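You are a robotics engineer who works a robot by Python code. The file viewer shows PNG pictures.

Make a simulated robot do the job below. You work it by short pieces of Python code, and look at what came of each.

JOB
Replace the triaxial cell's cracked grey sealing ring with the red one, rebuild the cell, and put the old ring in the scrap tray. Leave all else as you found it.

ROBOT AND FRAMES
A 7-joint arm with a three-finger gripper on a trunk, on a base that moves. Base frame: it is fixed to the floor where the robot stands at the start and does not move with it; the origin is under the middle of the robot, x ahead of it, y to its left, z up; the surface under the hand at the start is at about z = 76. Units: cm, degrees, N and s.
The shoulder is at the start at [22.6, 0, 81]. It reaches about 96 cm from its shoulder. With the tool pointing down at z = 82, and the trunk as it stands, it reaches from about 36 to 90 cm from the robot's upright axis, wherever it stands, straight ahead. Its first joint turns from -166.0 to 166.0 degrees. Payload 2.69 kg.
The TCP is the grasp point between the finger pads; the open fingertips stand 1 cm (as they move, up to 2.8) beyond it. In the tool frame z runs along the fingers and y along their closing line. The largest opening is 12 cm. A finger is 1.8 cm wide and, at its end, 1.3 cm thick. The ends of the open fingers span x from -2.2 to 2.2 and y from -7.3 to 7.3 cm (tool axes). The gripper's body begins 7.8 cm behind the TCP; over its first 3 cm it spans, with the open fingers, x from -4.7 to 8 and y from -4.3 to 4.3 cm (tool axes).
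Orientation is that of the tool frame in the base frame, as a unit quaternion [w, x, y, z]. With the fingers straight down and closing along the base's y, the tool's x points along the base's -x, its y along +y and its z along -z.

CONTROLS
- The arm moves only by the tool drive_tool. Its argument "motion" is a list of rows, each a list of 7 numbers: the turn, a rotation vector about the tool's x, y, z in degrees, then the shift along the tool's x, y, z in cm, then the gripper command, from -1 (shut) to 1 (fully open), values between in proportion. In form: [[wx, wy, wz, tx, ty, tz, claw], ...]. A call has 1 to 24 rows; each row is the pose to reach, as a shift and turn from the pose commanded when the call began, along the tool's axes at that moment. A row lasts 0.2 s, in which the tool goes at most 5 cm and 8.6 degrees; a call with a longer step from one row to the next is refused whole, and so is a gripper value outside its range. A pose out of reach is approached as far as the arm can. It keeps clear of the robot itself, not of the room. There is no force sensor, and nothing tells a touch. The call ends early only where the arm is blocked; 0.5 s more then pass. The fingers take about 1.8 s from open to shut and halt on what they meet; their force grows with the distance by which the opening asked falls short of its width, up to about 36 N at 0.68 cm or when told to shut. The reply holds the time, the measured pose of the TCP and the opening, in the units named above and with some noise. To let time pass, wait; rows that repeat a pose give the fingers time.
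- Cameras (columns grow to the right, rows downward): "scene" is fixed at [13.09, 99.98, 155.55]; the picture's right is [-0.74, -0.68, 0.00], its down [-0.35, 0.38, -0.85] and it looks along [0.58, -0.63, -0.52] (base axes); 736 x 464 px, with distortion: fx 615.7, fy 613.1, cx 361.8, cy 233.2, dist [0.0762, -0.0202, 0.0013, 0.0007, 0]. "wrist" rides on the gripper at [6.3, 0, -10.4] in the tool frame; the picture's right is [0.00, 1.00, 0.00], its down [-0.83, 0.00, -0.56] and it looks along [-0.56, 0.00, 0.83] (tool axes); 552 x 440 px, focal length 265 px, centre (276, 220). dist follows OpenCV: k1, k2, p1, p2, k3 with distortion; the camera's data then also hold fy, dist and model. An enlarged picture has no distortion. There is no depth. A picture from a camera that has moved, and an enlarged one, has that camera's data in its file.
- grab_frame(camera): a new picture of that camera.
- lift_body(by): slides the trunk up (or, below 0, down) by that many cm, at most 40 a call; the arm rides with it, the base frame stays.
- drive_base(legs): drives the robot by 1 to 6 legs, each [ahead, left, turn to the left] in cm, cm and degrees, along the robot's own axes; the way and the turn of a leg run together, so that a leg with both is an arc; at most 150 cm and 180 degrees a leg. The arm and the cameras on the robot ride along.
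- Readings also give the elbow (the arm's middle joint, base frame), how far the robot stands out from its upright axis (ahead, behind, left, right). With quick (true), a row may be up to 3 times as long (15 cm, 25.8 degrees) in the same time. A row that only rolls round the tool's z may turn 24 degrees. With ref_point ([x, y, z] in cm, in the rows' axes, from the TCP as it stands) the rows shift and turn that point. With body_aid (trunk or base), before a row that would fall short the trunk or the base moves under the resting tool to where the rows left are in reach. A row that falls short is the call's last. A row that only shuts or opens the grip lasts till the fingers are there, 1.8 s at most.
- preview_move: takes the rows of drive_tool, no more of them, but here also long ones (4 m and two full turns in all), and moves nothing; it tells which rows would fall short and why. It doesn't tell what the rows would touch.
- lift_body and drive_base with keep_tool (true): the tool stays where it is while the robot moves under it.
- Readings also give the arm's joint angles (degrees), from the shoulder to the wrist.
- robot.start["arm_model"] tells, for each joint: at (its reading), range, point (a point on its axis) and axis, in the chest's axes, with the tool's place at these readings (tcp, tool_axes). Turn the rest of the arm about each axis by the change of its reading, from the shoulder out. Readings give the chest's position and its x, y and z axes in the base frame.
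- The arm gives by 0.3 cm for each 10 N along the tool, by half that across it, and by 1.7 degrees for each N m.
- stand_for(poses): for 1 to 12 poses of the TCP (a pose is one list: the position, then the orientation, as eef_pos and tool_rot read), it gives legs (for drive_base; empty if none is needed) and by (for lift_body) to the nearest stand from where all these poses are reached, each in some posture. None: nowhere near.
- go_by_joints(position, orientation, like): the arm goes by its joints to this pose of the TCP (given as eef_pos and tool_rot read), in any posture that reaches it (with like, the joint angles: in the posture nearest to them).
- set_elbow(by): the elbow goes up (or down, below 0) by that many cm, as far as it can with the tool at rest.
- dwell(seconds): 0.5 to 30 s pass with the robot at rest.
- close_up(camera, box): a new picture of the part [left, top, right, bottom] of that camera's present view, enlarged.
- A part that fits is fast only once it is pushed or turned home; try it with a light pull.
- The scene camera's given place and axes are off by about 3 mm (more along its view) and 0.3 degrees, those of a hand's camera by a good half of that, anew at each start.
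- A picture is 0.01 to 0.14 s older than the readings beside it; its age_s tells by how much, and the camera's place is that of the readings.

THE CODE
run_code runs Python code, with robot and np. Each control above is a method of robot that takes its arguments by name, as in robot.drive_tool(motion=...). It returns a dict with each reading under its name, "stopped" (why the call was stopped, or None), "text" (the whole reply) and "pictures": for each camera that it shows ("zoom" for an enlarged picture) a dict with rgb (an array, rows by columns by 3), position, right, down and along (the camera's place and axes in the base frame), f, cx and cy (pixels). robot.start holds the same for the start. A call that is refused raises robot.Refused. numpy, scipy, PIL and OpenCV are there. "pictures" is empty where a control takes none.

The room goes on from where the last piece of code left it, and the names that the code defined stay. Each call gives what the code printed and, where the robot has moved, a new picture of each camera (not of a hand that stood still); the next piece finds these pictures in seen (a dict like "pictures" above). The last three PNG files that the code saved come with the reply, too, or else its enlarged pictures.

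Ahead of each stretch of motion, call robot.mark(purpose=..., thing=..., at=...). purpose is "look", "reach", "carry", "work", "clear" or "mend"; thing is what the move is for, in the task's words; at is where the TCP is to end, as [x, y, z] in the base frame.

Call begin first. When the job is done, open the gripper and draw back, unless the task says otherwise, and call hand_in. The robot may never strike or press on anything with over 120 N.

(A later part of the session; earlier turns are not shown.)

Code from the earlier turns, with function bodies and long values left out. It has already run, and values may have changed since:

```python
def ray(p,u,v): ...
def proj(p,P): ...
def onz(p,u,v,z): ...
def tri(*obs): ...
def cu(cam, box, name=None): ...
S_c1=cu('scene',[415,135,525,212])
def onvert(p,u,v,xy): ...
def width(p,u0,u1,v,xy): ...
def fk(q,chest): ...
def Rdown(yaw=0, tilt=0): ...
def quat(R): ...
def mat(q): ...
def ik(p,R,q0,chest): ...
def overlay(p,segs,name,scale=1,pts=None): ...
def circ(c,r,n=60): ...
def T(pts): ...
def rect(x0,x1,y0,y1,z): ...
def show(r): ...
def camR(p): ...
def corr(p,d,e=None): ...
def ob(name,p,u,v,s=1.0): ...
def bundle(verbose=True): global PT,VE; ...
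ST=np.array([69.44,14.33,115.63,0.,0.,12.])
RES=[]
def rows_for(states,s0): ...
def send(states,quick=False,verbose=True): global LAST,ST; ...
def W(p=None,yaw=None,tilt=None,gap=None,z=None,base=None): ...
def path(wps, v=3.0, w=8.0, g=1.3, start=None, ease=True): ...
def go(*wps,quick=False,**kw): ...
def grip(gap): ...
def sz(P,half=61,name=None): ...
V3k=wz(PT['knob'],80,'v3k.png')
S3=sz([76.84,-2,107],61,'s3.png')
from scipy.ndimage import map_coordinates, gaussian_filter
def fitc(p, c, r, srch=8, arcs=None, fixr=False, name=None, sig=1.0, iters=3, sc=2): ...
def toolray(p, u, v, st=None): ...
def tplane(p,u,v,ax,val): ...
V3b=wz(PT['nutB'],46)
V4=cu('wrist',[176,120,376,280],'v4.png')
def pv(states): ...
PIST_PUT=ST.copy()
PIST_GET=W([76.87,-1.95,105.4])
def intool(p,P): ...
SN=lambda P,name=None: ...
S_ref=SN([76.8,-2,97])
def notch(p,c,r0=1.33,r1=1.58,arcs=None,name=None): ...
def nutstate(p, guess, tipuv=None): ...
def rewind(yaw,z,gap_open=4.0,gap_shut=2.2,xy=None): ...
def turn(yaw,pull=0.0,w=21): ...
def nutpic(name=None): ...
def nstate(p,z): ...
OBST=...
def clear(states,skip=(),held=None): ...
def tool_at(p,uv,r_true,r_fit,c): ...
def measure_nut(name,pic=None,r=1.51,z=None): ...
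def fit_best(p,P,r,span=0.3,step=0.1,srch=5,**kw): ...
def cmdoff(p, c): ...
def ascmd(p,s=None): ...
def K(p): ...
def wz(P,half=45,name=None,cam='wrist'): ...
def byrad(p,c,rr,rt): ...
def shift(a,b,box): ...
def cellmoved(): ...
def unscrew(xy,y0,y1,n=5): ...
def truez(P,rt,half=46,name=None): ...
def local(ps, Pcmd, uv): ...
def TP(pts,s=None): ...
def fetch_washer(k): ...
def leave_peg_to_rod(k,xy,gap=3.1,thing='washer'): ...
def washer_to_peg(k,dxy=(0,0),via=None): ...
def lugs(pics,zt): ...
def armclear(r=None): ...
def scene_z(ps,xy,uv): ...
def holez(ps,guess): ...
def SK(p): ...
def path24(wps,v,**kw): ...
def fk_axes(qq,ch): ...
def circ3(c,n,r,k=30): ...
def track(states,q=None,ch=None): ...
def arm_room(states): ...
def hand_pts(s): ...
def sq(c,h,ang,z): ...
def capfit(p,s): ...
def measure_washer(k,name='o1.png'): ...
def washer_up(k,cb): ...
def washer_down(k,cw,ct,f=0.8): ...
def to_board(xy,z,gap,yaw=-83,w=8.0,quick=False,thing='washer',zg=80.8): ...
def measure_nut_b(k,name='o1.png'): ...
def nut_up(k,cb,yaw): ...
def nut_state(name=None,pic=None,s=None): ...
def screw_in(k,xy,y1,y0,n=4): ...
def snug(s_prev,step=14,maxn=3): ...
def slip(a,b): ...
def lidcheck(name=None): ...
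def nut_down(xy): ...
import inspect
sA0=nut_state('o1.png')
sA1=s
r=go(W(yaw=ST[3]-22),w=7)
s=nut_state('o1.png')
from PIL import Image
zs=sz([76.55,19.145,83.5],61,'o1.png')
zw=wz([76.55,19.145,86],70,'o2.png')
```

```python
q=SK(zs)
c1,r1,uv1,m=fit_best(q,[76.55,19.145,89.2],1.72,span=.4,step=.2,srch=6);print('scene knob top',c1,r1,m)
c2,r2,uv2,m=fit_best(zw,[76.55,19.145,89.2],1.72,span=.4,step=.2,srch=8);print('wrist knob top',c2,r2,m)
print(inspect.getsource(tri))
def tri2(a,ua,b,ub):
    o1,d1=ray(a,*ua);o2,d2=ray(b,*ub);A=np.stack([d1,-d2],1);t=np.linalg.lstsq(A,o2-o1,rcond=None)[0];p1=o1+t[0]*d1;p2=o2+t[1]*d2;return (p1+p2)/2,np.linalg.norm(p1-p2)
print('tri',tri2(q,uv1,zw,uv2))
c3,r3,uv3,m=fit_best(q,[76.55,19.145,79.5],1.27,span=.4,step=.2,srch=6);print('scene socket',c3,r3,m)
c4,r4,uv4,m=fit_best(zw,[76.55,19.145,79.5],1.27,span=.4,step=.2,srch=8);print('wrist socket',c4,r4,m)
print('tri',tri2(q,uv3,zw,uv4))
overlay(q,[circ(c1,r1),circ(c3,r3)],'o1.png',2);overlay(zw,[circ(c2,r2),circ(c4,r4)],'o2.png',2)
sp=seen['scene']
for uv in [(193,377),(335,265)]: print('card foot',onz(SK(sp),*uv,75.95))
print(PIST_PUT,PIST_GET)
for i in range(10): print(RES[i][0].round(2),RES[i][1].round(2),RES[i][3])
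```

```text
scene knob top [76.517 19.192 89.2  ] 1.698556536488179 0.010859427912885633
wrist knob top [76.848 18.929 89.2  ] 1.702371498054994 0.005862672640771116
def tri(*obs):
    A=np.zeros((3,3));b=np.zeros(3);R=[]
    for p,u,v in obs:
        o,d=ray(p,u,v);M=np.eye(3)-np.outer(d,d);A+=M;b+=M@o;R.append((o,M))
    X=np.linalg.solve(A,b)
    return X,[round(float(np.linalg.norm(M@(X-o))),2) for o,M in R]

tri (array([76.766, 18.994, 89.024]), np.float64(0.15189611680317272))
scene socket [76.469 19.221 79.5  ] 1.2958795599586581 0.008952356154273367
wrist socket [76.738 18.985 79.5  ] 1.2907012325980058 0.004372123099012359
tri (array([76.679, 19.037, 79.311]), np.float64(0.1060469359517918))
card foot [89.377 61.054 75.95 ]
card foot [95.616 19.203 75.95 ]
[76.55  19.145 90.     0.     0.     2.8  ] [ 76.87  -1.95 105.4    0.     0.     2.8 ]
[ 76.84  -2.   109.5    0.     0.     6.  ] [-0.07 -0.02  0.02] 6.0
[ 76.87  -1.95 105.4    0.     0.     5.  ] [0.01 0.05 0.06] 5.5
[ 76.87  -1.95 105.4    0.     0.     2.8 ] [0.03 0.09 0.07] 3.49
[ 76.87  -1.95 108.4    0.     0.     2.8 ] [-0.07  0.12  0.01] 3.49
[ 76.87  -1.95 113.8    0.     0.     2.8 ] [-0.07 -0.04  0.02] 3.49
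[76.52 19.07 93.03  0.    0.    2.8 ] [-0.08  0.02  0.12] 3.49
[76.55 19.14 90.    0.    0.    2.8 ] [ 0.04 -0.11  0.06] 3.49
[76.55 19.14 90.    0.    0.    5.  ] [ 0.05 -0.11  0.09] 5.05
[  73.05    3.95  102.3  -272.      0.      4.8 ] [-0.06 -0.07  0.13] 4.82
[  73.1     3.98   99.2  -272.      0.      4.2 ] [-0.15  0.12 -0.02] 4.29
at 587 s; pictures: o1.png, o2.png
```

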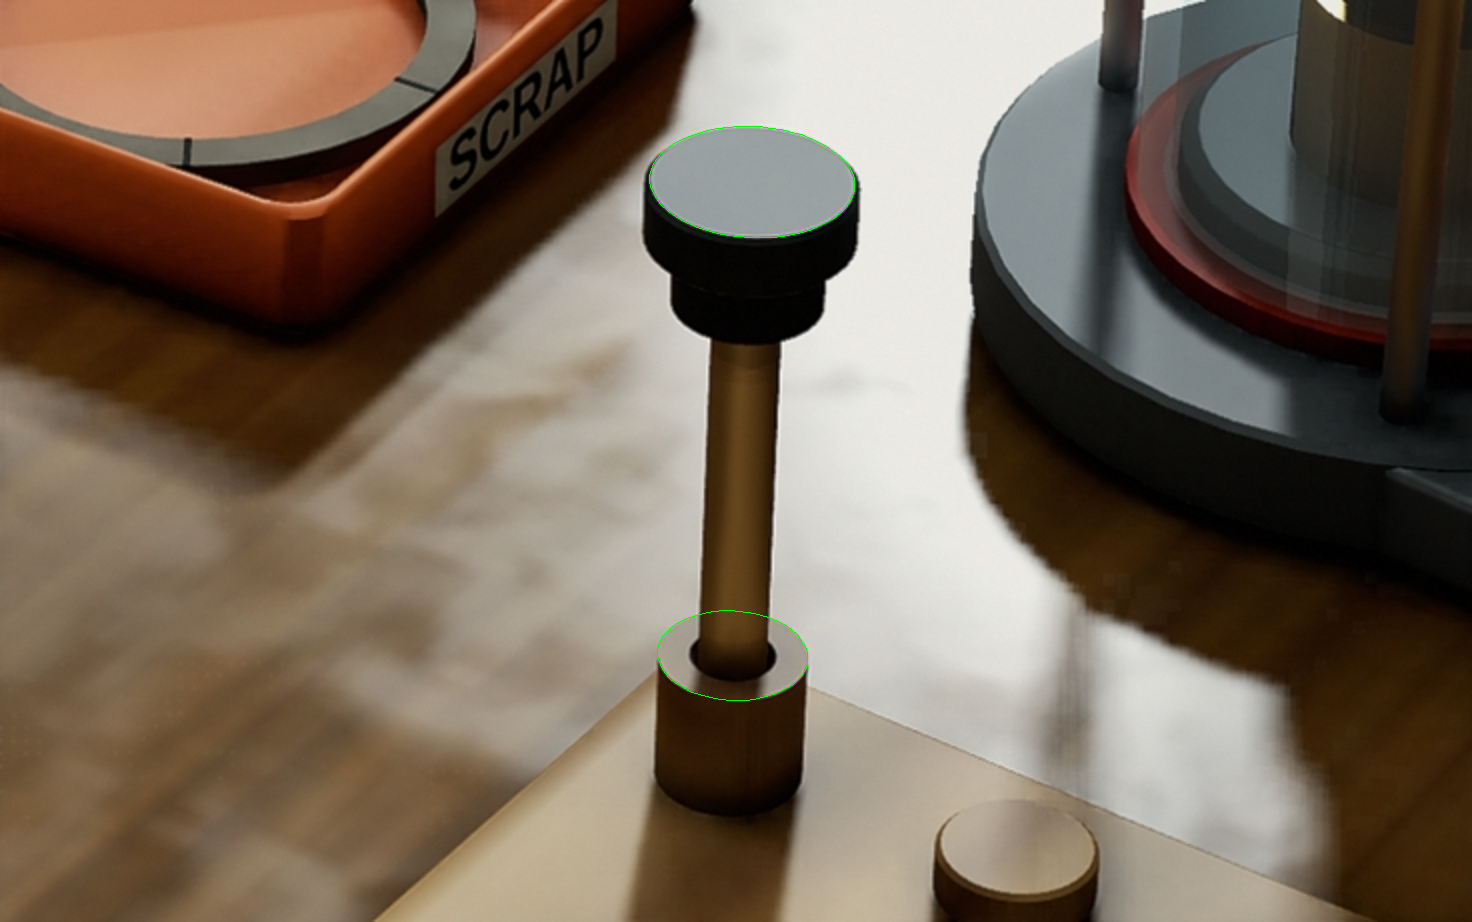

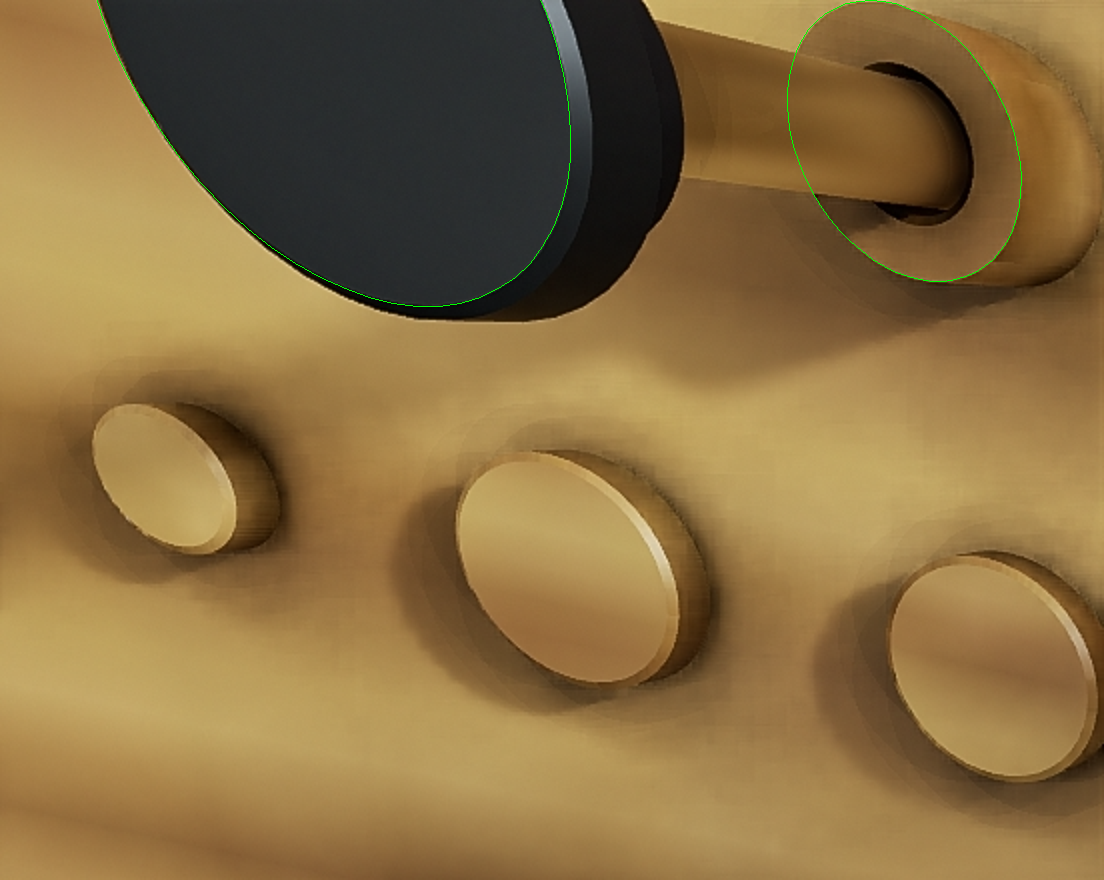

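```python
s1=W(gap=4.2)
w1=W(z=101.8,yaw=-160,base=s1);w2=W([73.7,7.0,102.6],yaw=-157,gap=4.6,base=s1);w3=W([75.8,15.5,99.5],yaw=-151,gap=5.2,base=s1);w4=W([76.55,19.12,93.2],yaw=-148,gap=5.2,base=s1)
P=[s1]+path([w1,w2,w3,w4],v=[1.4,2.2,2.8,2.2],w=8,start=s1)
cl=clear(P[1:]);ar=arm_room(P+path([W(z=90,base=w4)],start=w4));print(len(P),cl,ar,pv(P));print(np.array(P).round(2))
assert min(cl.values())>.45 and all(v>2 for v in ar[0].values())
robot.mark(purpose='reach',thing='piston (by its knob)',at=[76.55,19.12,90.0])
r=send(P);print(r['text'])
zw=wz([76.55,19.12,89.2],50,'o1.png')
c2,r2,uv2,m=fit_best(zw,[76.55,19.12,89.2],1.70,span=.3,step=.15,srch=8);print('wrist knob top',c2,r2,m,byrad(zw,c2,r2,1.70));cellmoved()
```

```text
13 {'piston': 1.01, 'rodA': 1.35, 'lid': 1.44, 'bush': 1.5, 'lugA': 0.99, 'nutA': 0.55} ({}, array([ 34., 113., -85., 114., -67.,  85.,  48.])) every row is in reach
[[  73.17    3.97   99.19 -162.      0.      4.2 ]
 [  73.17    3.97   99.88 -161.75    0.      4.2 ]
 [  73.17    3.97  101.05 -160.96    0.      4.2 ]
 [  73.19    4.12  101.99 -159.61    0.      4.22]
 [  73.58    6.37  102.56 -157.52    0.      4.53]
 [  74.1     8.81  102.39 -155.59    0.      4.77]
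 [  74.8    11.58  101.56 -153.68    0.      4.99]
 [  75.47   14.13  100.4  -151.98    0.      5.16]
 [  75.89   15.89   99.16 -150.69    0.      5.2 ]
 [  76.18   17.25   97.64 -149.63    0.      5.2 ]
 [  76.42   18.34   95.78 -148.74    0.      5.2 ]
 [  76.53   18.94   94.1  -148.2     0.      5.2 ]
 [  76.55   19.12   93.2  -148.      0.      5.2 ]]
t 591.1 cmd [  76.55   19.12   93.2  -148.      0.      5.2 ] err [-0.04  0.03  0.19] [-0.14  0.08  0.05] gap 5.14 q [34.0, 111.3, -79.4, 111.5, -66.3, 91.5, 47.8] cz 100.85
time_s: 591.1
eef_pos: [76.51, 19.15, 93.39]
tool_rot: [0.001, 0.961, 0.276, -0.001]
finger_gap: 5.14
joint angles: [34.0, 111.3, -79.4, 111.5, -66.3, 91.5, 47.8]
elbow: [67.26, -15.6, 114.49]
joints allow a turn about the tool's z of: [130.0, -220.0]
trunk travel left (down, up): [-58.6, 2.7]
robot x, y, heading: [15.13, 0.2, -0.1]
stands out: [69.6, 30.6, 30.6, 30.6]
chest position: [27.46, 0.06, 100.85]
chest axes: [[1.0, 0.0, 0.0], [0.0, 1.0, 0.0], [0.0, 0.0, 1.0]]
wrist knob top [76.686 19.165 89.2  ] 1.6986097247384635 0.00514790410606869 [76.681 19.163 89.188]
cell shift px (24/cm) (array([0.12, 0.1 ], dtype=float32), 0.999) (array([ 0.32, -0.22], dtype=float32), 0.996)
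at 591 s; pictures: scene, wrist, o1.png
```

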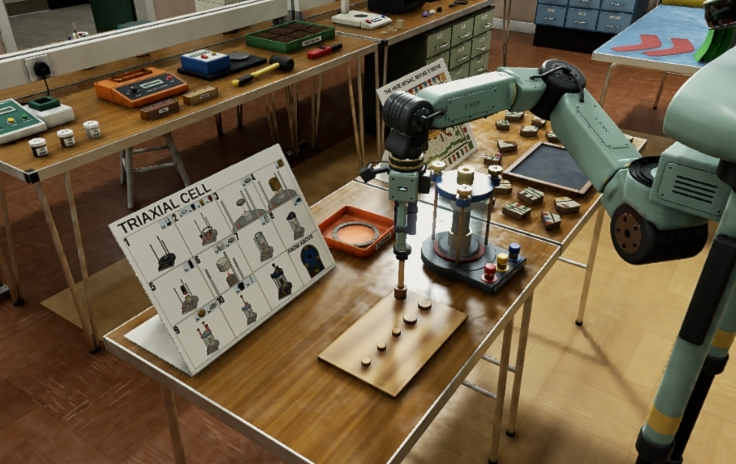

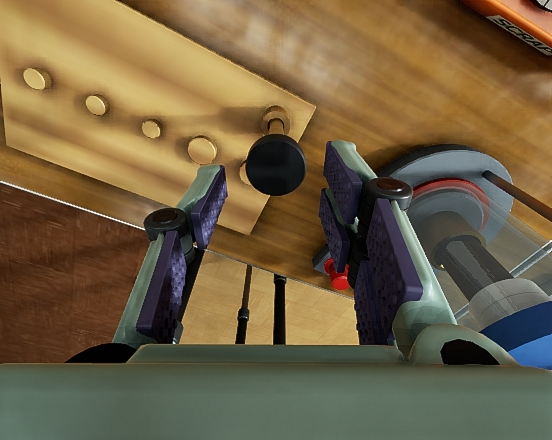

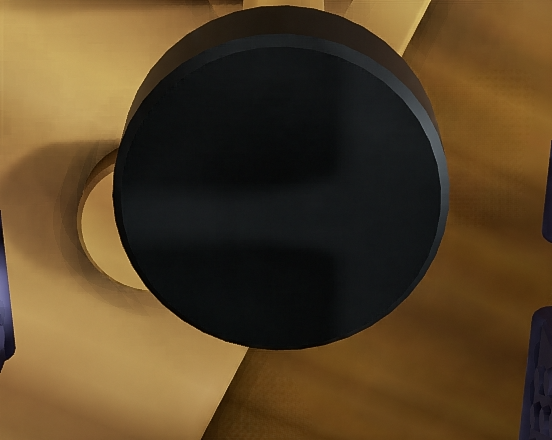

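```python
w=W([76.68,19.16,90.0],gap=4.8)
P=path([w],v=1.4)
ar=arm_room(P);print(ar);assert all(v>2 for v in ar[0].values())
r=send(P+[W(gap=2.8,base=w)]);print(r['text'])
zw=wz([76.68,19.16,87.5],55,'o1.png')
c2,r2,uv2,m=fit_best(zw,[76.68,19.16,89.2],1.70,span=.2,step=.1,srch=8);print('knob top',c2,r2,m,byrad(zw,c2,r2,1.70)-ST[:3])
zs=sz([76.55,19.145,83.5],61,'o2.png')
```

```text
({}, array([ 34., 109., -83., 113., -70.,  89.,  49.]))
t 593.4 cmd [  76.68   19.16   90.   -148.      0.      2.8 ] err [-0.07 -0.02  0.28] [-0.17  0.19  0.05] gap 3.48 q [33.7, 109.4, -82.7, 113.3, -69.1, 88.9, 48.5] cz 100.85
time_s: 593.4
eef_pos: [76.61, 19.14, 90.28]
tool_rot: [0.001, 0.961, 0.276, -0.002]
finger_gap: 3.48
joint angles: [33.7, 109.4, -82.7, 113.3, -69.1, 88.9, 48.5]
elbow: [67.33, -15.96, 113.04]
joints allow a turn about the tool's z of: [130.0, -220.0]
trunk travel left (down, up): [-58.6, 2.7]
robot x, y, heading: [15.13, 0.2, -0.1]
stands out: [69.7, 30.6, 30.6, 30.6]
chest position: [27.46, 0.06, 100.85]
chest axes: [[1.0, 0.0, 0.0], [0.0, 1.0, 0.0], [0.0, 0.0, 1.0]]
knob top [76.781 19.243 89.2  ] 1.6768445249939017 0.004552210392279488 [ 0.028  0.039 -0.955]
at 593 s; pictures: scene, wrist, o1.png, o2.png
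```

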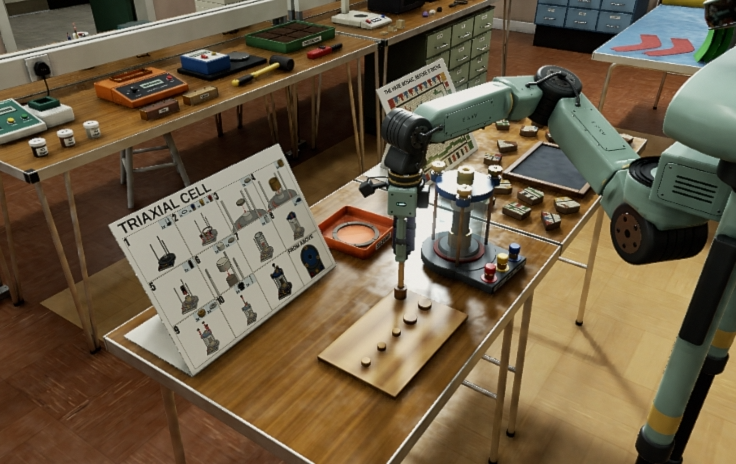

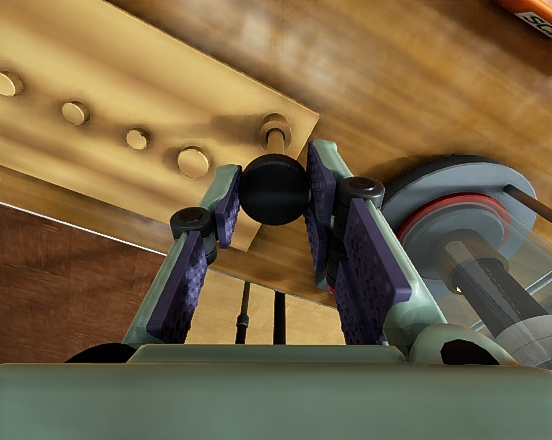

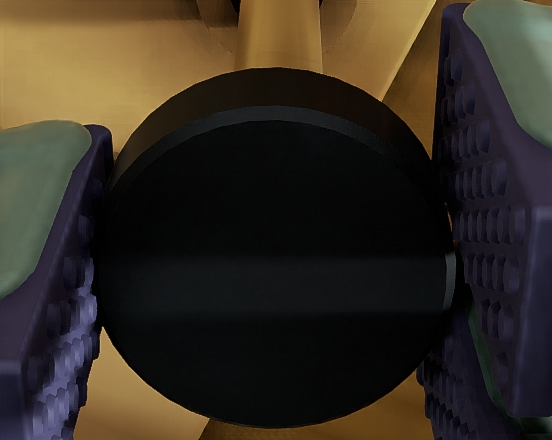

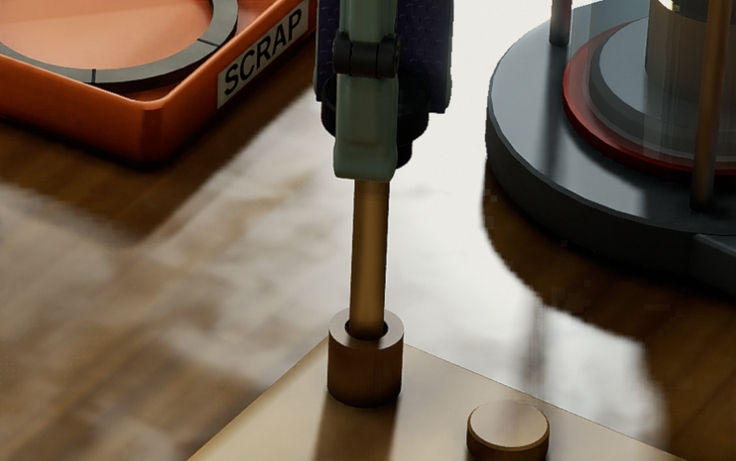

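```python
w1=W(z=94.0);w2=W([76.7,18.2,100.5]);w3=W([76.8,13.5,109.8]);w4=W([76.87,7.0,113.6]);w5=W([76.93,0.3,113.7]);w6=W([76.95,-2.0,112.6])
P=path24([w1,w2,w3,w4,w5,w6],[1.6,3.0,3.2,3.0,2.4,1.3])
cl=clear(P,skip=('piston',),held=(0.7,3,13.1));ar=arm_room(P);print(len(P),cl,ar,pv(P));print(np.array(P)[:,:3].round(2))
assert min(cl.values())>.8 and all(v>2 for v in ar[0].values())
robot.mark(purpose='carry',thing='piston (into the lid bush)',at=[76.95,-2.0,105.55])
r=send(P);print(r['text'])
zw=wz([76.95,-2.0,99.3],36,'o1.png')
zs=sz([76.95,-2.0,100.0],40,'o2.png')
```

```text
17 {'rodA': 3.72, 'lid': 3.9, 'bush': 0.9, 'nutA': 3.21} ({}, array([ 61., 118., -57.,  97., -55., 115.,  20.])) every row is in reach
[[ 76.68  19.16  90.4 ]
 [ 76.68  19.16  91.51]
 [ 76.68  19.16  93.33]
 [ 76.68  19.04  95.69]
 [ 76.69  18.55  98.82]
 [ 76.71  17.84 101.84]
 [ 76.74  16.64 104.94]
 [ 76.77  15.03 107.84]
 [ 76.8   13.2  110.1 ]
 [ 76.83  10.76 112.08]
 [ 76.86   8.   113.44]
 [ 76.88   5.43 113.64]
 [ 76.91   2.82 113.68]
 [ 76.93   0.65 113.7 ]
 [ 76.94  -0.81 113.47]
 [ 76.95  -1.69 112.92]
 [ 76.95  -2.   112.6 ]]
t 597.1 cmd [  76.95   -2.    112.6  -148.      0.      2.8 ] err [-0.01 -0.14  0.25] [-0.17  0.19  0.05] gap 3.48 q [60.4, 117.5, -57.1, 97.0, -55.1, 115.2, 20.7] cz 100.9
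time_s: 597.1
eef_pos: [76.94, -2.14, 112.85]
tool_rot: [0.001, 0.961, 0.276, -0.002]
finger_gap: 3.48
joint angles: [60.4, 117.5, -57.1, 97.0, -55.1, 115.2, 20.7]
elbow: [55.56, -25.6, 119.29]
joints allow a turn about the tool's z of: [150.0, -190.0]
trunk travel left (down, up): [-58.6, 2.7]
robot x, y, heading: [15.13, 0.2, -0.1]
stands out: [70.0, 30.6, 30.6, 32.5]
chest position: [27.57, -0.04, 100.9]
chest axes: [[1.0, 0.0, -0.0001], [0.0, 1.0, 0.0], [0.0001, 0.0, 1.0]]
at 597 s; pictures: scene, wrist, o1.png, o2.png
```

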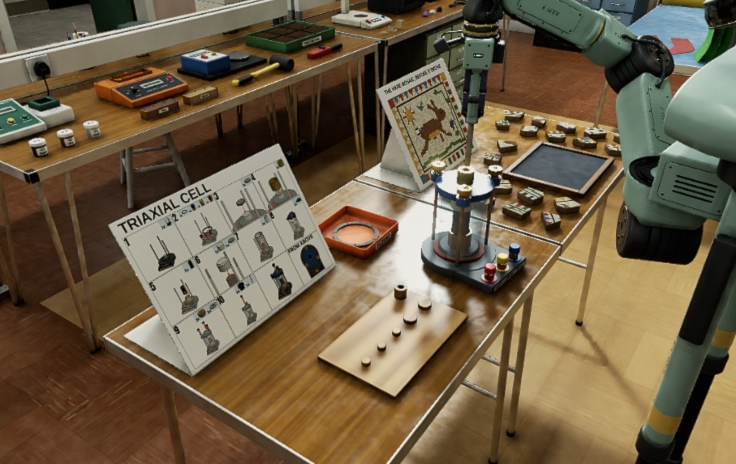

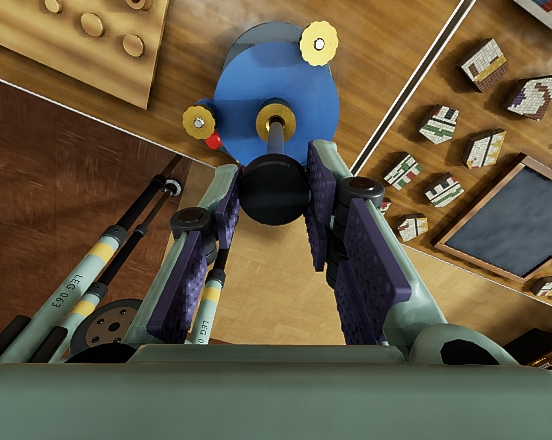

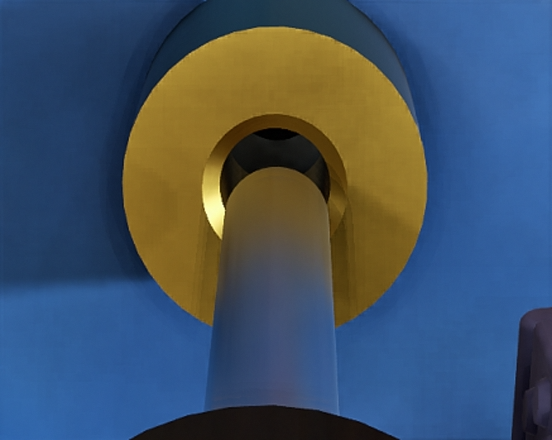

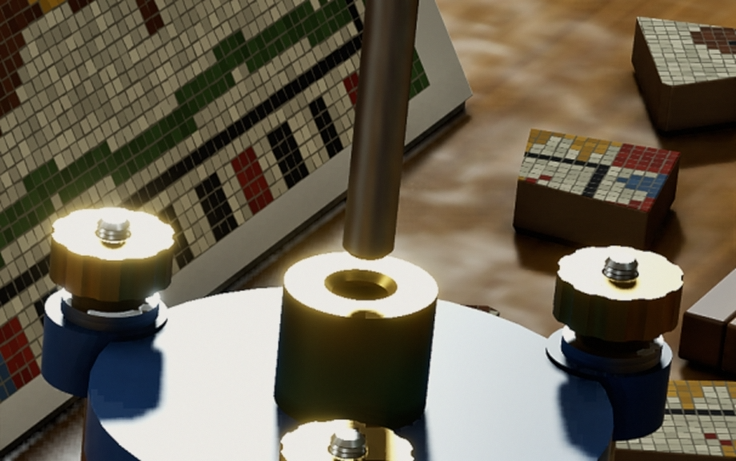

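```python
def align(zw,zs,ztip):
    q=SK(zs)
    cb,rb,uvb,m=fit_best(zw,[76.95,-2.0,98.5],1.8,span=.3,step=.15,srch=8);cbw=byrad(zw,cb,rb,1.805);print('bush (wrist)',cbw,rb,m)
    cs,rs,uvs,m=fit_best(q,[76.93,-2.0,98.57],1.8,span=.3,step=.15,srch=6);print('bush (scene)',cs,rs,m)
    def edges(p,c,z0,z1):
        img=gaussian_filter(p['rgb'].astype(float),(1,1,0));out=[]
        o=p['position'];d=c[:2]-o[:2];d/=np.linalg.norm(d);n=np.array([d[1],-d[0],0])
        for z in np.linspace(z0,z1,25):
            ts=np.arange(-1,1,.005);UV=proj(p,np.r_[c[:2],z]+ts[:,None]*n)
            pr=np.stack([map_coordinates(img[...,k],[UV[:,1],UV[:,0]],order=1,mode='nearest') for k in range(3)],-1);g=np.linalg.norm(np.gradient(pr,axis=0),axis=1)
            a=(ts>-.85)&(ts<-.35);b=(ts>.35)&(ts<.85);l=ts[a][g[a].argmax()];r_=ts[b][g[b].argmax()];out.append((z,(l+r_)/2,r_-l))
        out=np.array(out);ok=np.abs(out[:,2]-np.median(out[:,2]))<.04;k=np.polyfit(out[ok,0]-ztip,out[ok,1],1)
        return n,k,np.median(out[:,2]),ok.sum()
    nw,kw,ww,c1=edges(K(zw),cbw,ztip+.2,ztip+4.0);ns,ks,ws,c2=edges(q,cs,ztip+.5,ztip+5)
    print('wrist n',nw,'slope,off',kw,ww,c1);print('scene n',ns,'slope,off',ks,ws,c2)
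    A=np.array([nw[:2],ns[:2]]);off=np.linalg.solve(A,[kw[1],ks[1]]);sl=np.linalg.solve(A,[kw[0],ks[0]])
    print('tip - hole',off,'lean deg',np.degrees(sl));return off,sl
off,sl=align(zw,zs,99.6)
```

```text
bush (wrist) [77.05  -1.943 98.402] 1.7978307637545692 0.002760376882465332
bush (scene) [77.013 -2.016 98.57 ] 1.8060259108729741 0.0071391857657856495
wrist n [-0.519  0.855  0.   ] slope,off [ 0.003 -0.025] 1.195000000000001 22
scene n [-0.848 -0.531  0.   ] slope,off [0.024 0.011] 1.3100000000000014 4
tip - hole [ 0.004 -0.027] lean deg [-1.276 -0.563]
at 597 s; pictures: none, as the robot has not moved
```

```python
q=SK(zs);cs=np.array([77.013,-2.016,98.57]);n=np.array([-.848,-.531,0])
zsx=np.linspace(98.57,106,10)
overlay(q,[np.array([np.r_[cs[:2],z]+s*n for z in zsx]) for s in (-.6,0,.6)]+[circ(cs,1.806),circ(cs,.85)],'o1.png',2)
for (u,v) in [(343,240),(394,240),(364,0),(419,0)]:
    p=onvert(q,u,v,cs[:2]);print(p.round(2),round((p-cs)@n,3))
```

```text
[77.43 -1.75 99.67] -0.498
[76.44 -2.37 99.78] 0.676
[ 77.48  -1.72 105.7 ] -0.555
[ 76.43  -2.37 105.8 ] 0.681
at 597 s; pictures: o1.png
```

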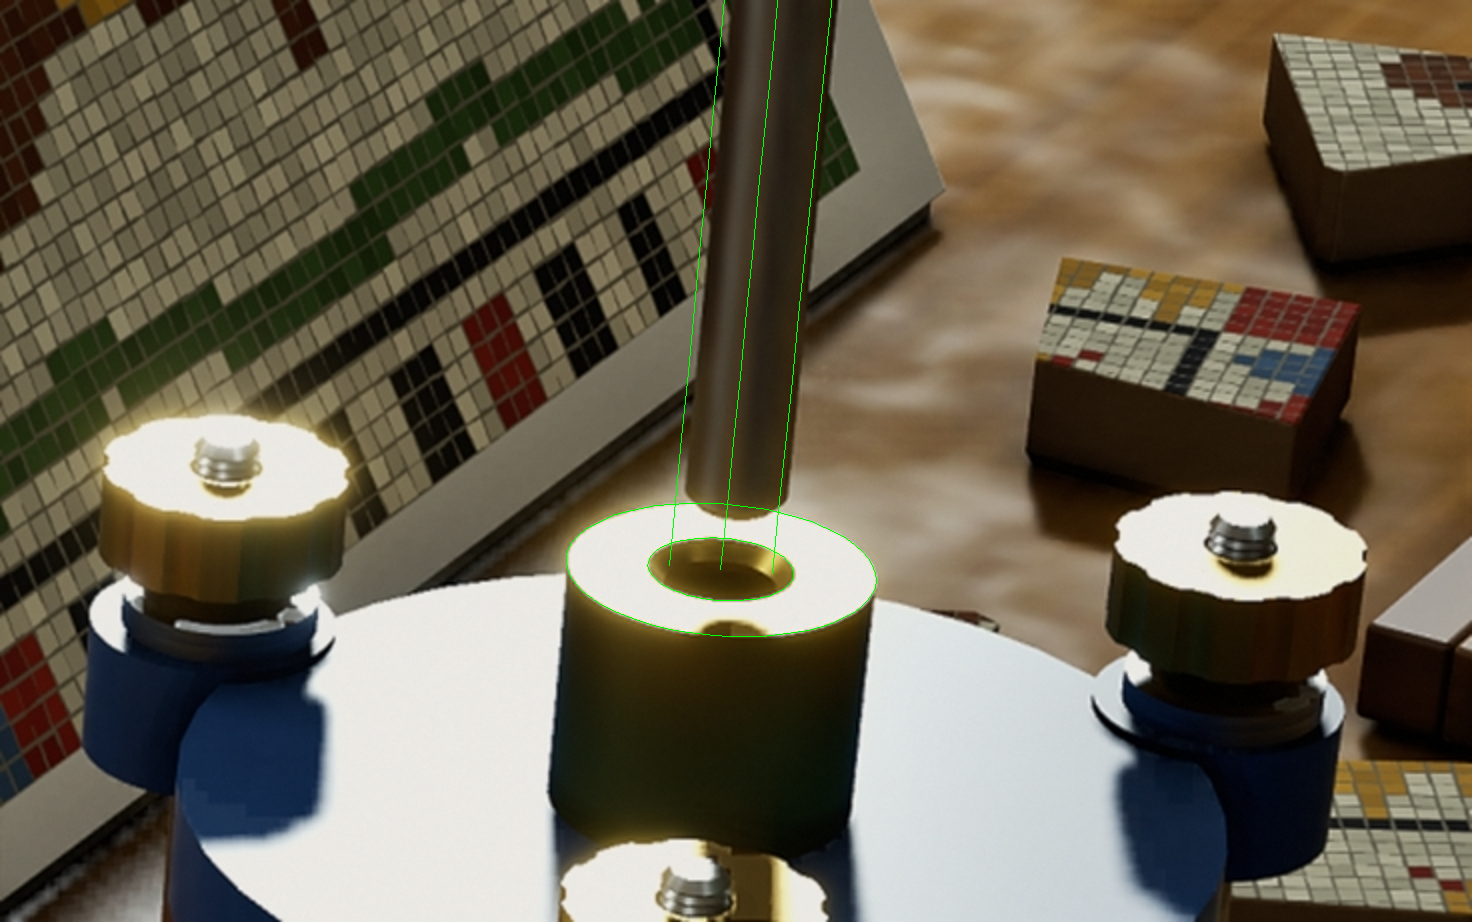

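```python
def knob_in_hand(name=None):
    p=ascmd(cu('wrist',[221,138,331,226],name))
    c,r,uv,m=fit_best(p,ST[:3]+[0.03,0.04,-.95],1.70,span=.1,step=.1,srch=8);return (byrad(p,c,r,1.70)-ST[:3]).round(3),round(float(m),3)
print(knob_in_hand())
r=go(W([77.01,-1.93,111.8]),W([77.01,-1.93,109.8]),v=0.55)
print(knob_in_hand());cellmoved()
zw=wz([76.95,-2.0,99.3],36,'o1.png')
zs=sz([76.95,-2.0,97.0],50,'o2.png')
```

```text
(array([ 0.029,  0.039, -0.957]), 0.005)
t 599.0 cmd [  77.01   -1.93  109.8  -148.      0.      2.8 ] err [ 0.03 -0.04  0.23] [-0.17  0.19 -0.06] gap 3.48 q [61.3, 115.3, -58.5, 101.1, -56.4, 112.6, 21.9] cz 100.9
(array([ 0.027,  0.037, -0.96 ]), 0.005)
cell shift px (24/cm) (array([0.11, 0.11], dtype=float32), 0.999) (array([ 0.29, -0.23], dtype=float32), 0.996)
at 599 s; pictures: scene, wrist, o1.png, o2.png
```

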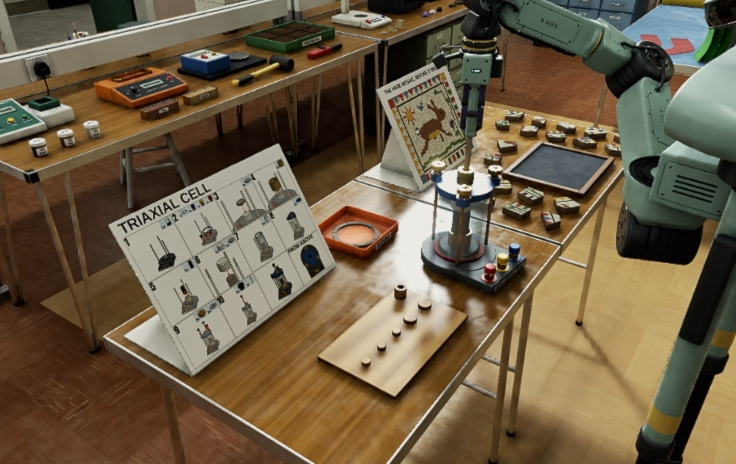

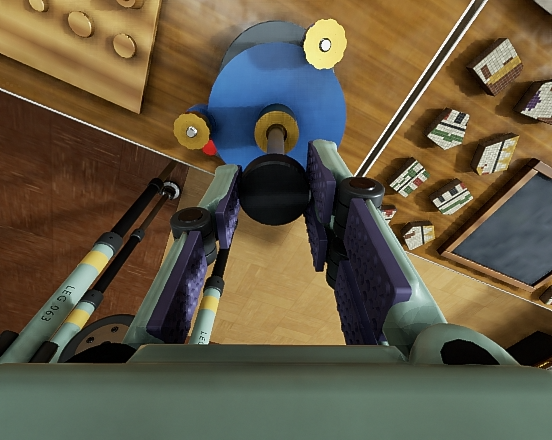

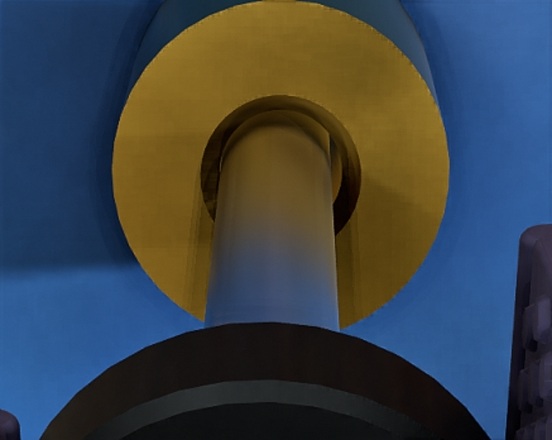

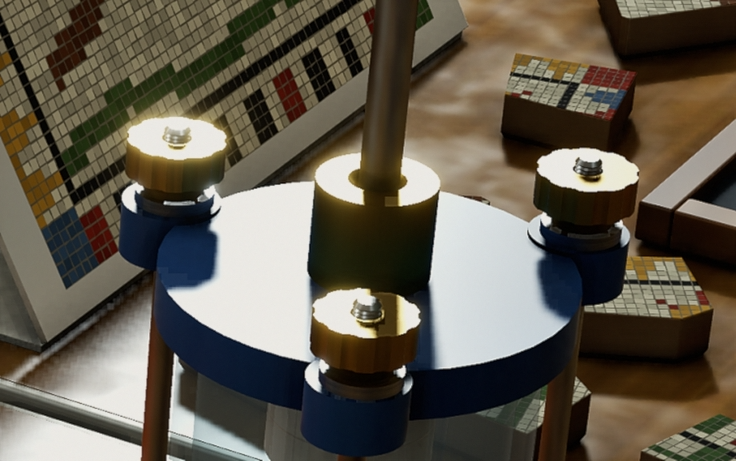

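```python
r=go(W([77.03,-1.95,108.6]),W([77.03,-1.95,106.0]),W([77.03,-1.95,105.32]),v=[.8,.8,.35])
print(knob_in_hand('o1.png'));cellmoved();lidcheck()
zs=sz([76.95,-2.0,97.0],61,'o2.png')
zw=wz([76.95,-2.0,99.3],50,'o3.png')
cb,rb,uvb,m=fit_best(zw,[77.03,-1.95,98.4],1.8,span=.2,step=.1,srch=8);print('bush',byrad(zw,cb,rb,1.805),m)
```

```text
t 601.0 cmd [  77.03   -1.95  105.32 -148.      0.      2.8 ] err [-0.04  0.02  0.44] [-0.25  0.05  0.05] gap 3.48 q [62.5, 111.9, -61.1, 106.7, -59.1, 108.9, 23.1] cz 100.92
(array([ 0.029,  0.037, -0.959]), 0.005)
cell shift px (24/cm) (array([0.12, 0.11], dtype=float32), 0.999) (array([ 0.29, -0.24], dtype=float32), 0.996)
lid vs start (px, 28/cm) [array([ 0.25, -0.51], dtype=float32), array([-0.77, -0.46], dtype=float32), array([-0.88, -1.42], dtype=float32)]
bush [77.038 -1.962 98.208] 0.002753170853381448
at 601 s; pictures: scene, wrist, o1.png, o2.png, o3.png
```

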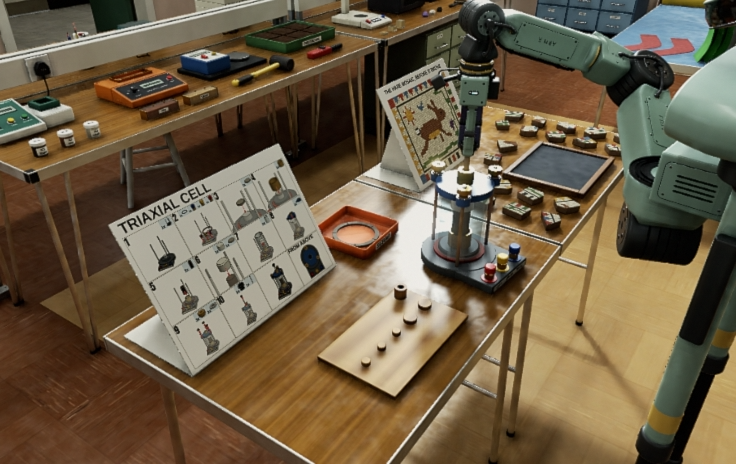

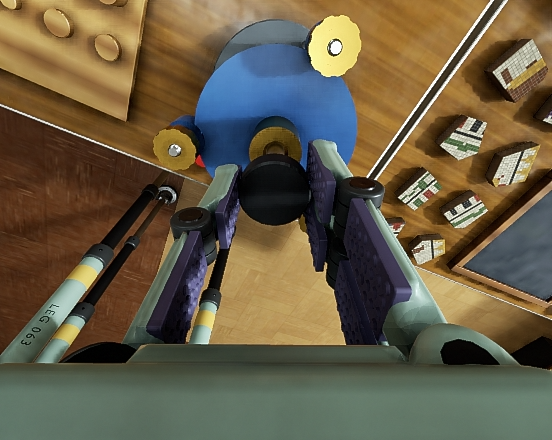

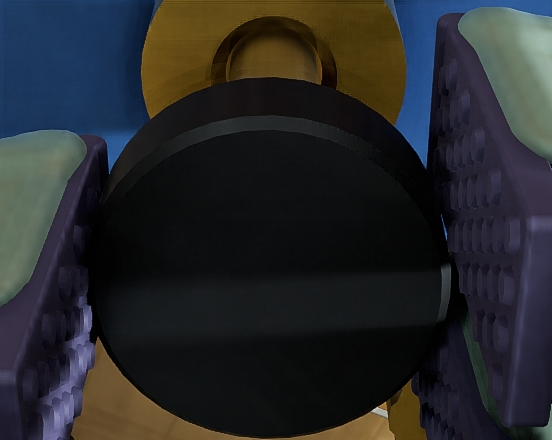

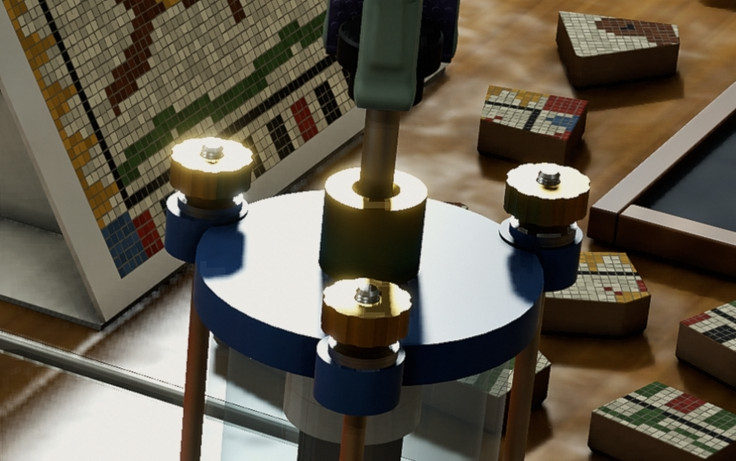

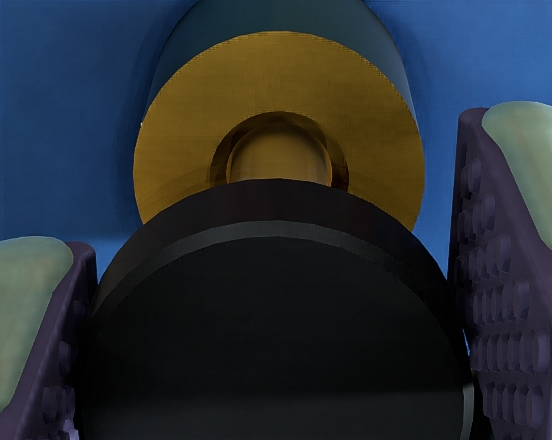

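```python
pics={}
for k,v in list(globals().items()):
    if isinstance(v,dict) and 'rgb' in v and 'position' in v: pics[k]=v
    elif isinstance(v,dict) and k not in('pics',):
        for k2,v2 in v.items():
            if isinstance(v2,dict) and 'rgb' in v2: pics[f'{k}.{k2}']=v2
    elif isinstance(v,(list,tuple)):
        for i,v2 in enumerate(v):
            if isinstance(v2,dict) and 'rgb' in v2: pics[f'{k}[{i}]']=v2
for k,v in pics.items():
    try:
        uv=proj(K(v),[76.95,-2,104.6])[0];H,Wd=v['rgb'].shape[:2]
        if 0<uv[0]<Wd and 0<uv[1]<H: print(k,np.round(v['position'],1),round(v['f']),uv.round(0))
    except Exception as e: print(k,e)
```

```text
seen.scene [ 13.1 100.  155.6] 616 [469. 143.]
seen.wrist [ 82.3   1.4 116. ] 265 [274. 202.]
S_c1 [ 13.1 100.  155.6] 3675 [361.  51.]
S_cell [ 13.1 100.  155.6] 1573 [328.  47.]
W2 [ 48.   14.4 106. ] 730 [ 41. 143.]
q [ 13.1 100.  155.3] 5547 [386.  47.]
S0 [ 13.1 100.  155.6] 616 [469. 143.]
Wr0 [ 48.   14.4 106. ] 265 [274. 202.]
G1 [ 13.1 100.  155.6] 1456 [203. 114.]
V1 [ 48.1  14.3 125.9] 265 [274. 202.]
V2 [ 63.   14.4 126. ] 265 [274. 202.]
V3 [ 70.4  -2.1 119.9] 265 [274. 202.]
V3k [ 70.4  -2.1 119.9] 912 [271. 334.]
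S3 [ 13.1 100.  155.6] 3679 [361. 295.]
V3b [ 70.4  -2.1 119.9] 1592 [249. 175.]
V3r [ 70.4  -2.1 119.9] 915 [274. 124.]
S4 [ 13.1 100.  155.6] 3675 [373. 164.]
V4 [ 70.6  -1.8 118.8] 730 [272. 226.]
S5 [ 13.1 100.  155.6] 3675 [367. 218.]
A1 [ 72.6  -2.3 112.7] 1592 [279. 421.]
A1p [ 72.6  -2.3 112.7] 1042 [176.   4.]
S_ref [ 13.1 100.  155.6] 3675 [385.  33.]
N0 [ 72.9  -2.4 109.7] 1592 [267. 313.]
N1 [ 79.3   3.9 109.8] 1592 [267. 313.]
S10 [ 13.1 100.  155.6] 3675 [385.  33.]
N2 [ 68.6  -0.3 109.7] 1592 [267. 313.]
S11 [ 13.1 100.  155.6] 3675 [385.  33.]
N3 [ 69.4  -1.  109.8] 1592 [267. 313.]
N4 [ 69.4  -0.9 110.1] 1592 [267. 313.]
N5 [ 69.2  -1.  110.1] 1592 [267. 313.]
Np [ 78.5  -5.2 110.4] 1592 [267. 313.]
N7 [64.2 24.6 91.6] 973 [274. 337.]
n1 'NoneType' object has no attribute 'shape'
pC [ 71.3 -14.  112.8] 1592 [267. 433.]
LS1 [ 13.1 100.  155.6] 3179 [388.  60.]
AP [ 13.1 100.  155.6] 1365 [445. 184.]
RG3 [ 13.1 100.  155.6] 3216 [337. 112.]
Wn [94.9 -6.1 91.4] 265 [362. 310.]
RD2 [89.3 -3.9 87.8] 444 [506. 240.]
RD3 [ 70.6  -1.6 111. ] 444 [272. 387.]
CY6 [ 70.7  -1.5 122.6] 771 [275. 282.]
LS3 [ 13.1 100.  155.6] 3179 [388.  60.]
pic [ 69.2  -1.  110.1] 1592 [267. 313.]
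zl [ 13.1 100.  155.6] 3675 [385.  33.]
zs [ 13.1 100.  155.6] 3675 [391.  33.]
sp [ 13.1 100.  155.6] 616 [469. 143.]
at 601 s; pictures: none, as the robot has not moved
```

```python
def samebox(ref,name=None):
    # new scene zoom as near as possible to the view of ref
    P=ref['position']+100*(np.array(ref['along'])+np.array(ref['right'])*(367.5-ref['cx'])/ref['f']+np.array(ref['down'])*(ref['rgb'].shape[0]/2-.5-ref['cy'])/ref['f'])
    return sz(P,368*615.7/ref['f'],name)
Image.fromarray(S3['rgb']).save('o1.png');Image.fromarray(S_c1['rgb']).save('o2.png')
zn=samebox(S_c1,'o3.png')
for nm,p in (('S_c1',S_c1),('S3',S3)):
    q=SK(p)
    try:
        c,rr,uv,m=fit_best(q,[76.93,-2,104.6],1.70,span=.3,step=.15,srch=6);cs,rs,uvs,m2=fit_best(q,[76.95,-2.0,98.57],1.8,span=.3,step=.15,srch=6)
        print(nm,'knob',c,rr,m,'bush',cs,rs,m2,'knob z on bush axis',onvert(q,*uv,cs[:2]))
    except Exception as e: print(nm,e)
p=K(V3k)
for nm,p in (('V3k',V3k),('V3b',V3b),('V4',V4)):
    try:
        c,rr,uv,m=fit_best(p,[76.87,-1.95,104.6],1.70,span=.3,step=.15,srch=8);print(nm,'knob',byrad(p,c,rr,1.70),m)
        c,rr,uv,m=fit_best(p,[76.87,-1.95,98.57],1.8,span=.3,step=.15,srch=8);print(nm,'bush',byrad(p,c,rr,1.805),m)
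    except Exception as e: print(nm,e)
```

```text
S_c1 knob [ 77.001  -2.075 104.6  ] 1.7139635670517306 0.009975120000345283 bush [76.954 -1.972 98.57 ] 1.8107408783310146 0.015316691752298883 knob z on bush axis [ 76.941  -1.98  104.647]
S3 knob [ 76.993  -2.069 104.6  ] 1.7033544251048474 0.01351673589864999 bush [76.973 -2.01  98.57 ] 1.8035514124113705 0.01272827681030786 knob z on bush axis [ 76.96   -2.018 104.626]
V3k knob [ 76.76   -1.767 104.544] 0.014915380788809607
V3k bush [76.898 -2.123 98.939] 0.013580194075472507
V3b knob [ 77.025  -1.671 104.637] 0.008646737216760791
V3b bush [76.629 -2.232 98.543] 0.007713176689312595
V4 knob [ 77.058  -1.938 104.693] 0.008299083785055172
V4 bush [76.498 -2.049 98.433] 0.022525675953927182
at 601 s; pictures: o1.png, o2.png, o3.png
```

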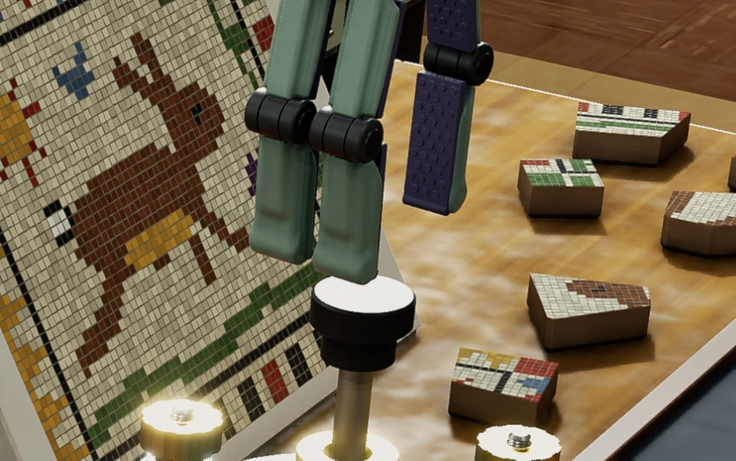

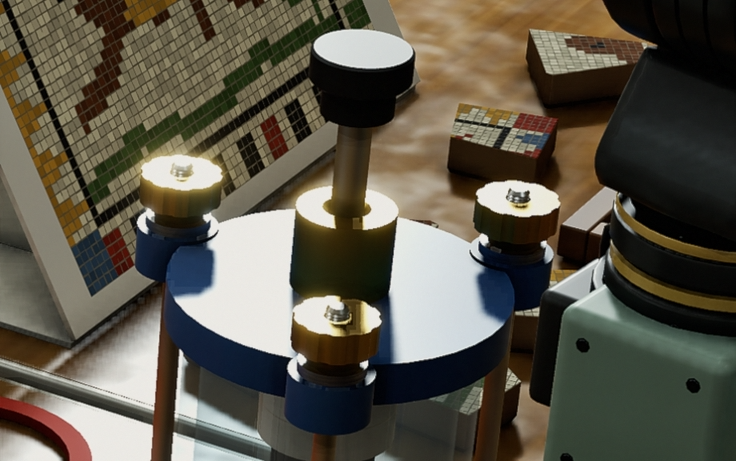

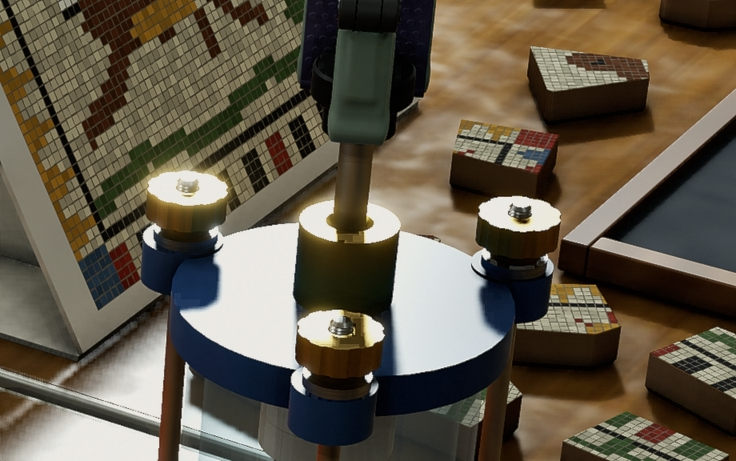

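```python
OBST['piston']=(77.02,-1.96,1.85,78,104.75)
s1=W(gap=5.2)
w1=W(z=109.2,gap=5.8,base=s1);w2=W([74.0,-1.2,112.6],gap=8.0,base=s1);w3=W([60.0,2.0,115.0],gap=12.0,base=s1)
P=[s1]+path([w1,w2,w3],v=[1.6,2.4,3.2],start=s1)
cl=clear(P);ar=arm_room(P);print(len(P),cl,ar,pv(P))
assert min(cl.values())>.5 and not ar[0]
robot.mark(purpose='clear',thing='rebuilt triaxial cell',at=[60.0,2.0,115.0])
r=send(P);print(r['text'])
cellmoved();lidcheck()
zn=sz([76.95,-2.0,98.5],61,'o1.png');q=SK(zn)
c,rr,uv,m=fit_best(q,[76.93,-2,104.6],1.70,span=.3,step=.15,srch=6);cs,rs,uvs,m2=fit_best(q,[76.95,-2.0,98.57],1.8,span=.3,step=.15,srch=6)
print('knob',c,rr,m,'bush',cs,rs,m2,'knob z on bush axis',onvert(q,*uv,cs[:2]))
z2=sz([76.95,-2.0,84],61,'o2.png')
z3=cu('scene',[300,120,560,300],'o3.png')
```

```text
12 {'piston': 0.76, 'bush': 3.97} ({}, array([ 73., 121., -36., 117., -34., 113.,  40.])) every row is in reach
t 604.2 cmd [  60.    2.  115. -148.    0.   12.] err [-0.04  0.04  0.11] [ 0.06 -0.22 -0.06] gap 11.96 q [71.1, 119.4, -35.7, 116.2, -34.2, 114.7, 41.9] cz 100.82
time_s: 604.2
eef_pos: [59.96, 2.04, 115.11]
tool_rot: [0.0, 0.961, 0.275, 0.002]
finger_gap: 11.96
joint angles: [71.1, 119.4, -35.7, 116.2, -34.2, 114.7, 41.9]
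elbow: [49.39, -27.96, 121.13]
joints allow a turn about the tool's z of: [0.0, -210.0]
trunk travel left (down, up): [-58.6, 2.7]
robot x, y, heading: [15.13, 0.2, -0.1]
stands out: [53.0, 30.6, 30.6, 34.1]
chest position: [27.5, -0.13, 100.82]
chest axes: [[1.0, 0.0, 0.0003], [0.0, 1.0, 0.0], [-0.0003, 0.0, 1.0]]
cell shift px (24/cm) (array([0.12, 0.11], dtype=float32), 0.998) (array([ 0.29, -0.24], dtype=float32), 0.996)
lid vs start (px, 28/cm) [array([ 0.16, -0.53], dtype=float32), array([-0.75, -0.44], dtype=float32), array([-0.82, -1.42], dtype=float32)]
knob [ 77.128  -2.145 104.6  ] 1.708425533520033 0.008859558116336208 bush [77.014 -2.026 98.57 ] 1.8138634416099741 0.009653889823869832 knob z on bush axis [ 77.042  -2.008 104.668]
at 604 s; pictures: scene, wrist, o1.png, o2.png, o3.png
```

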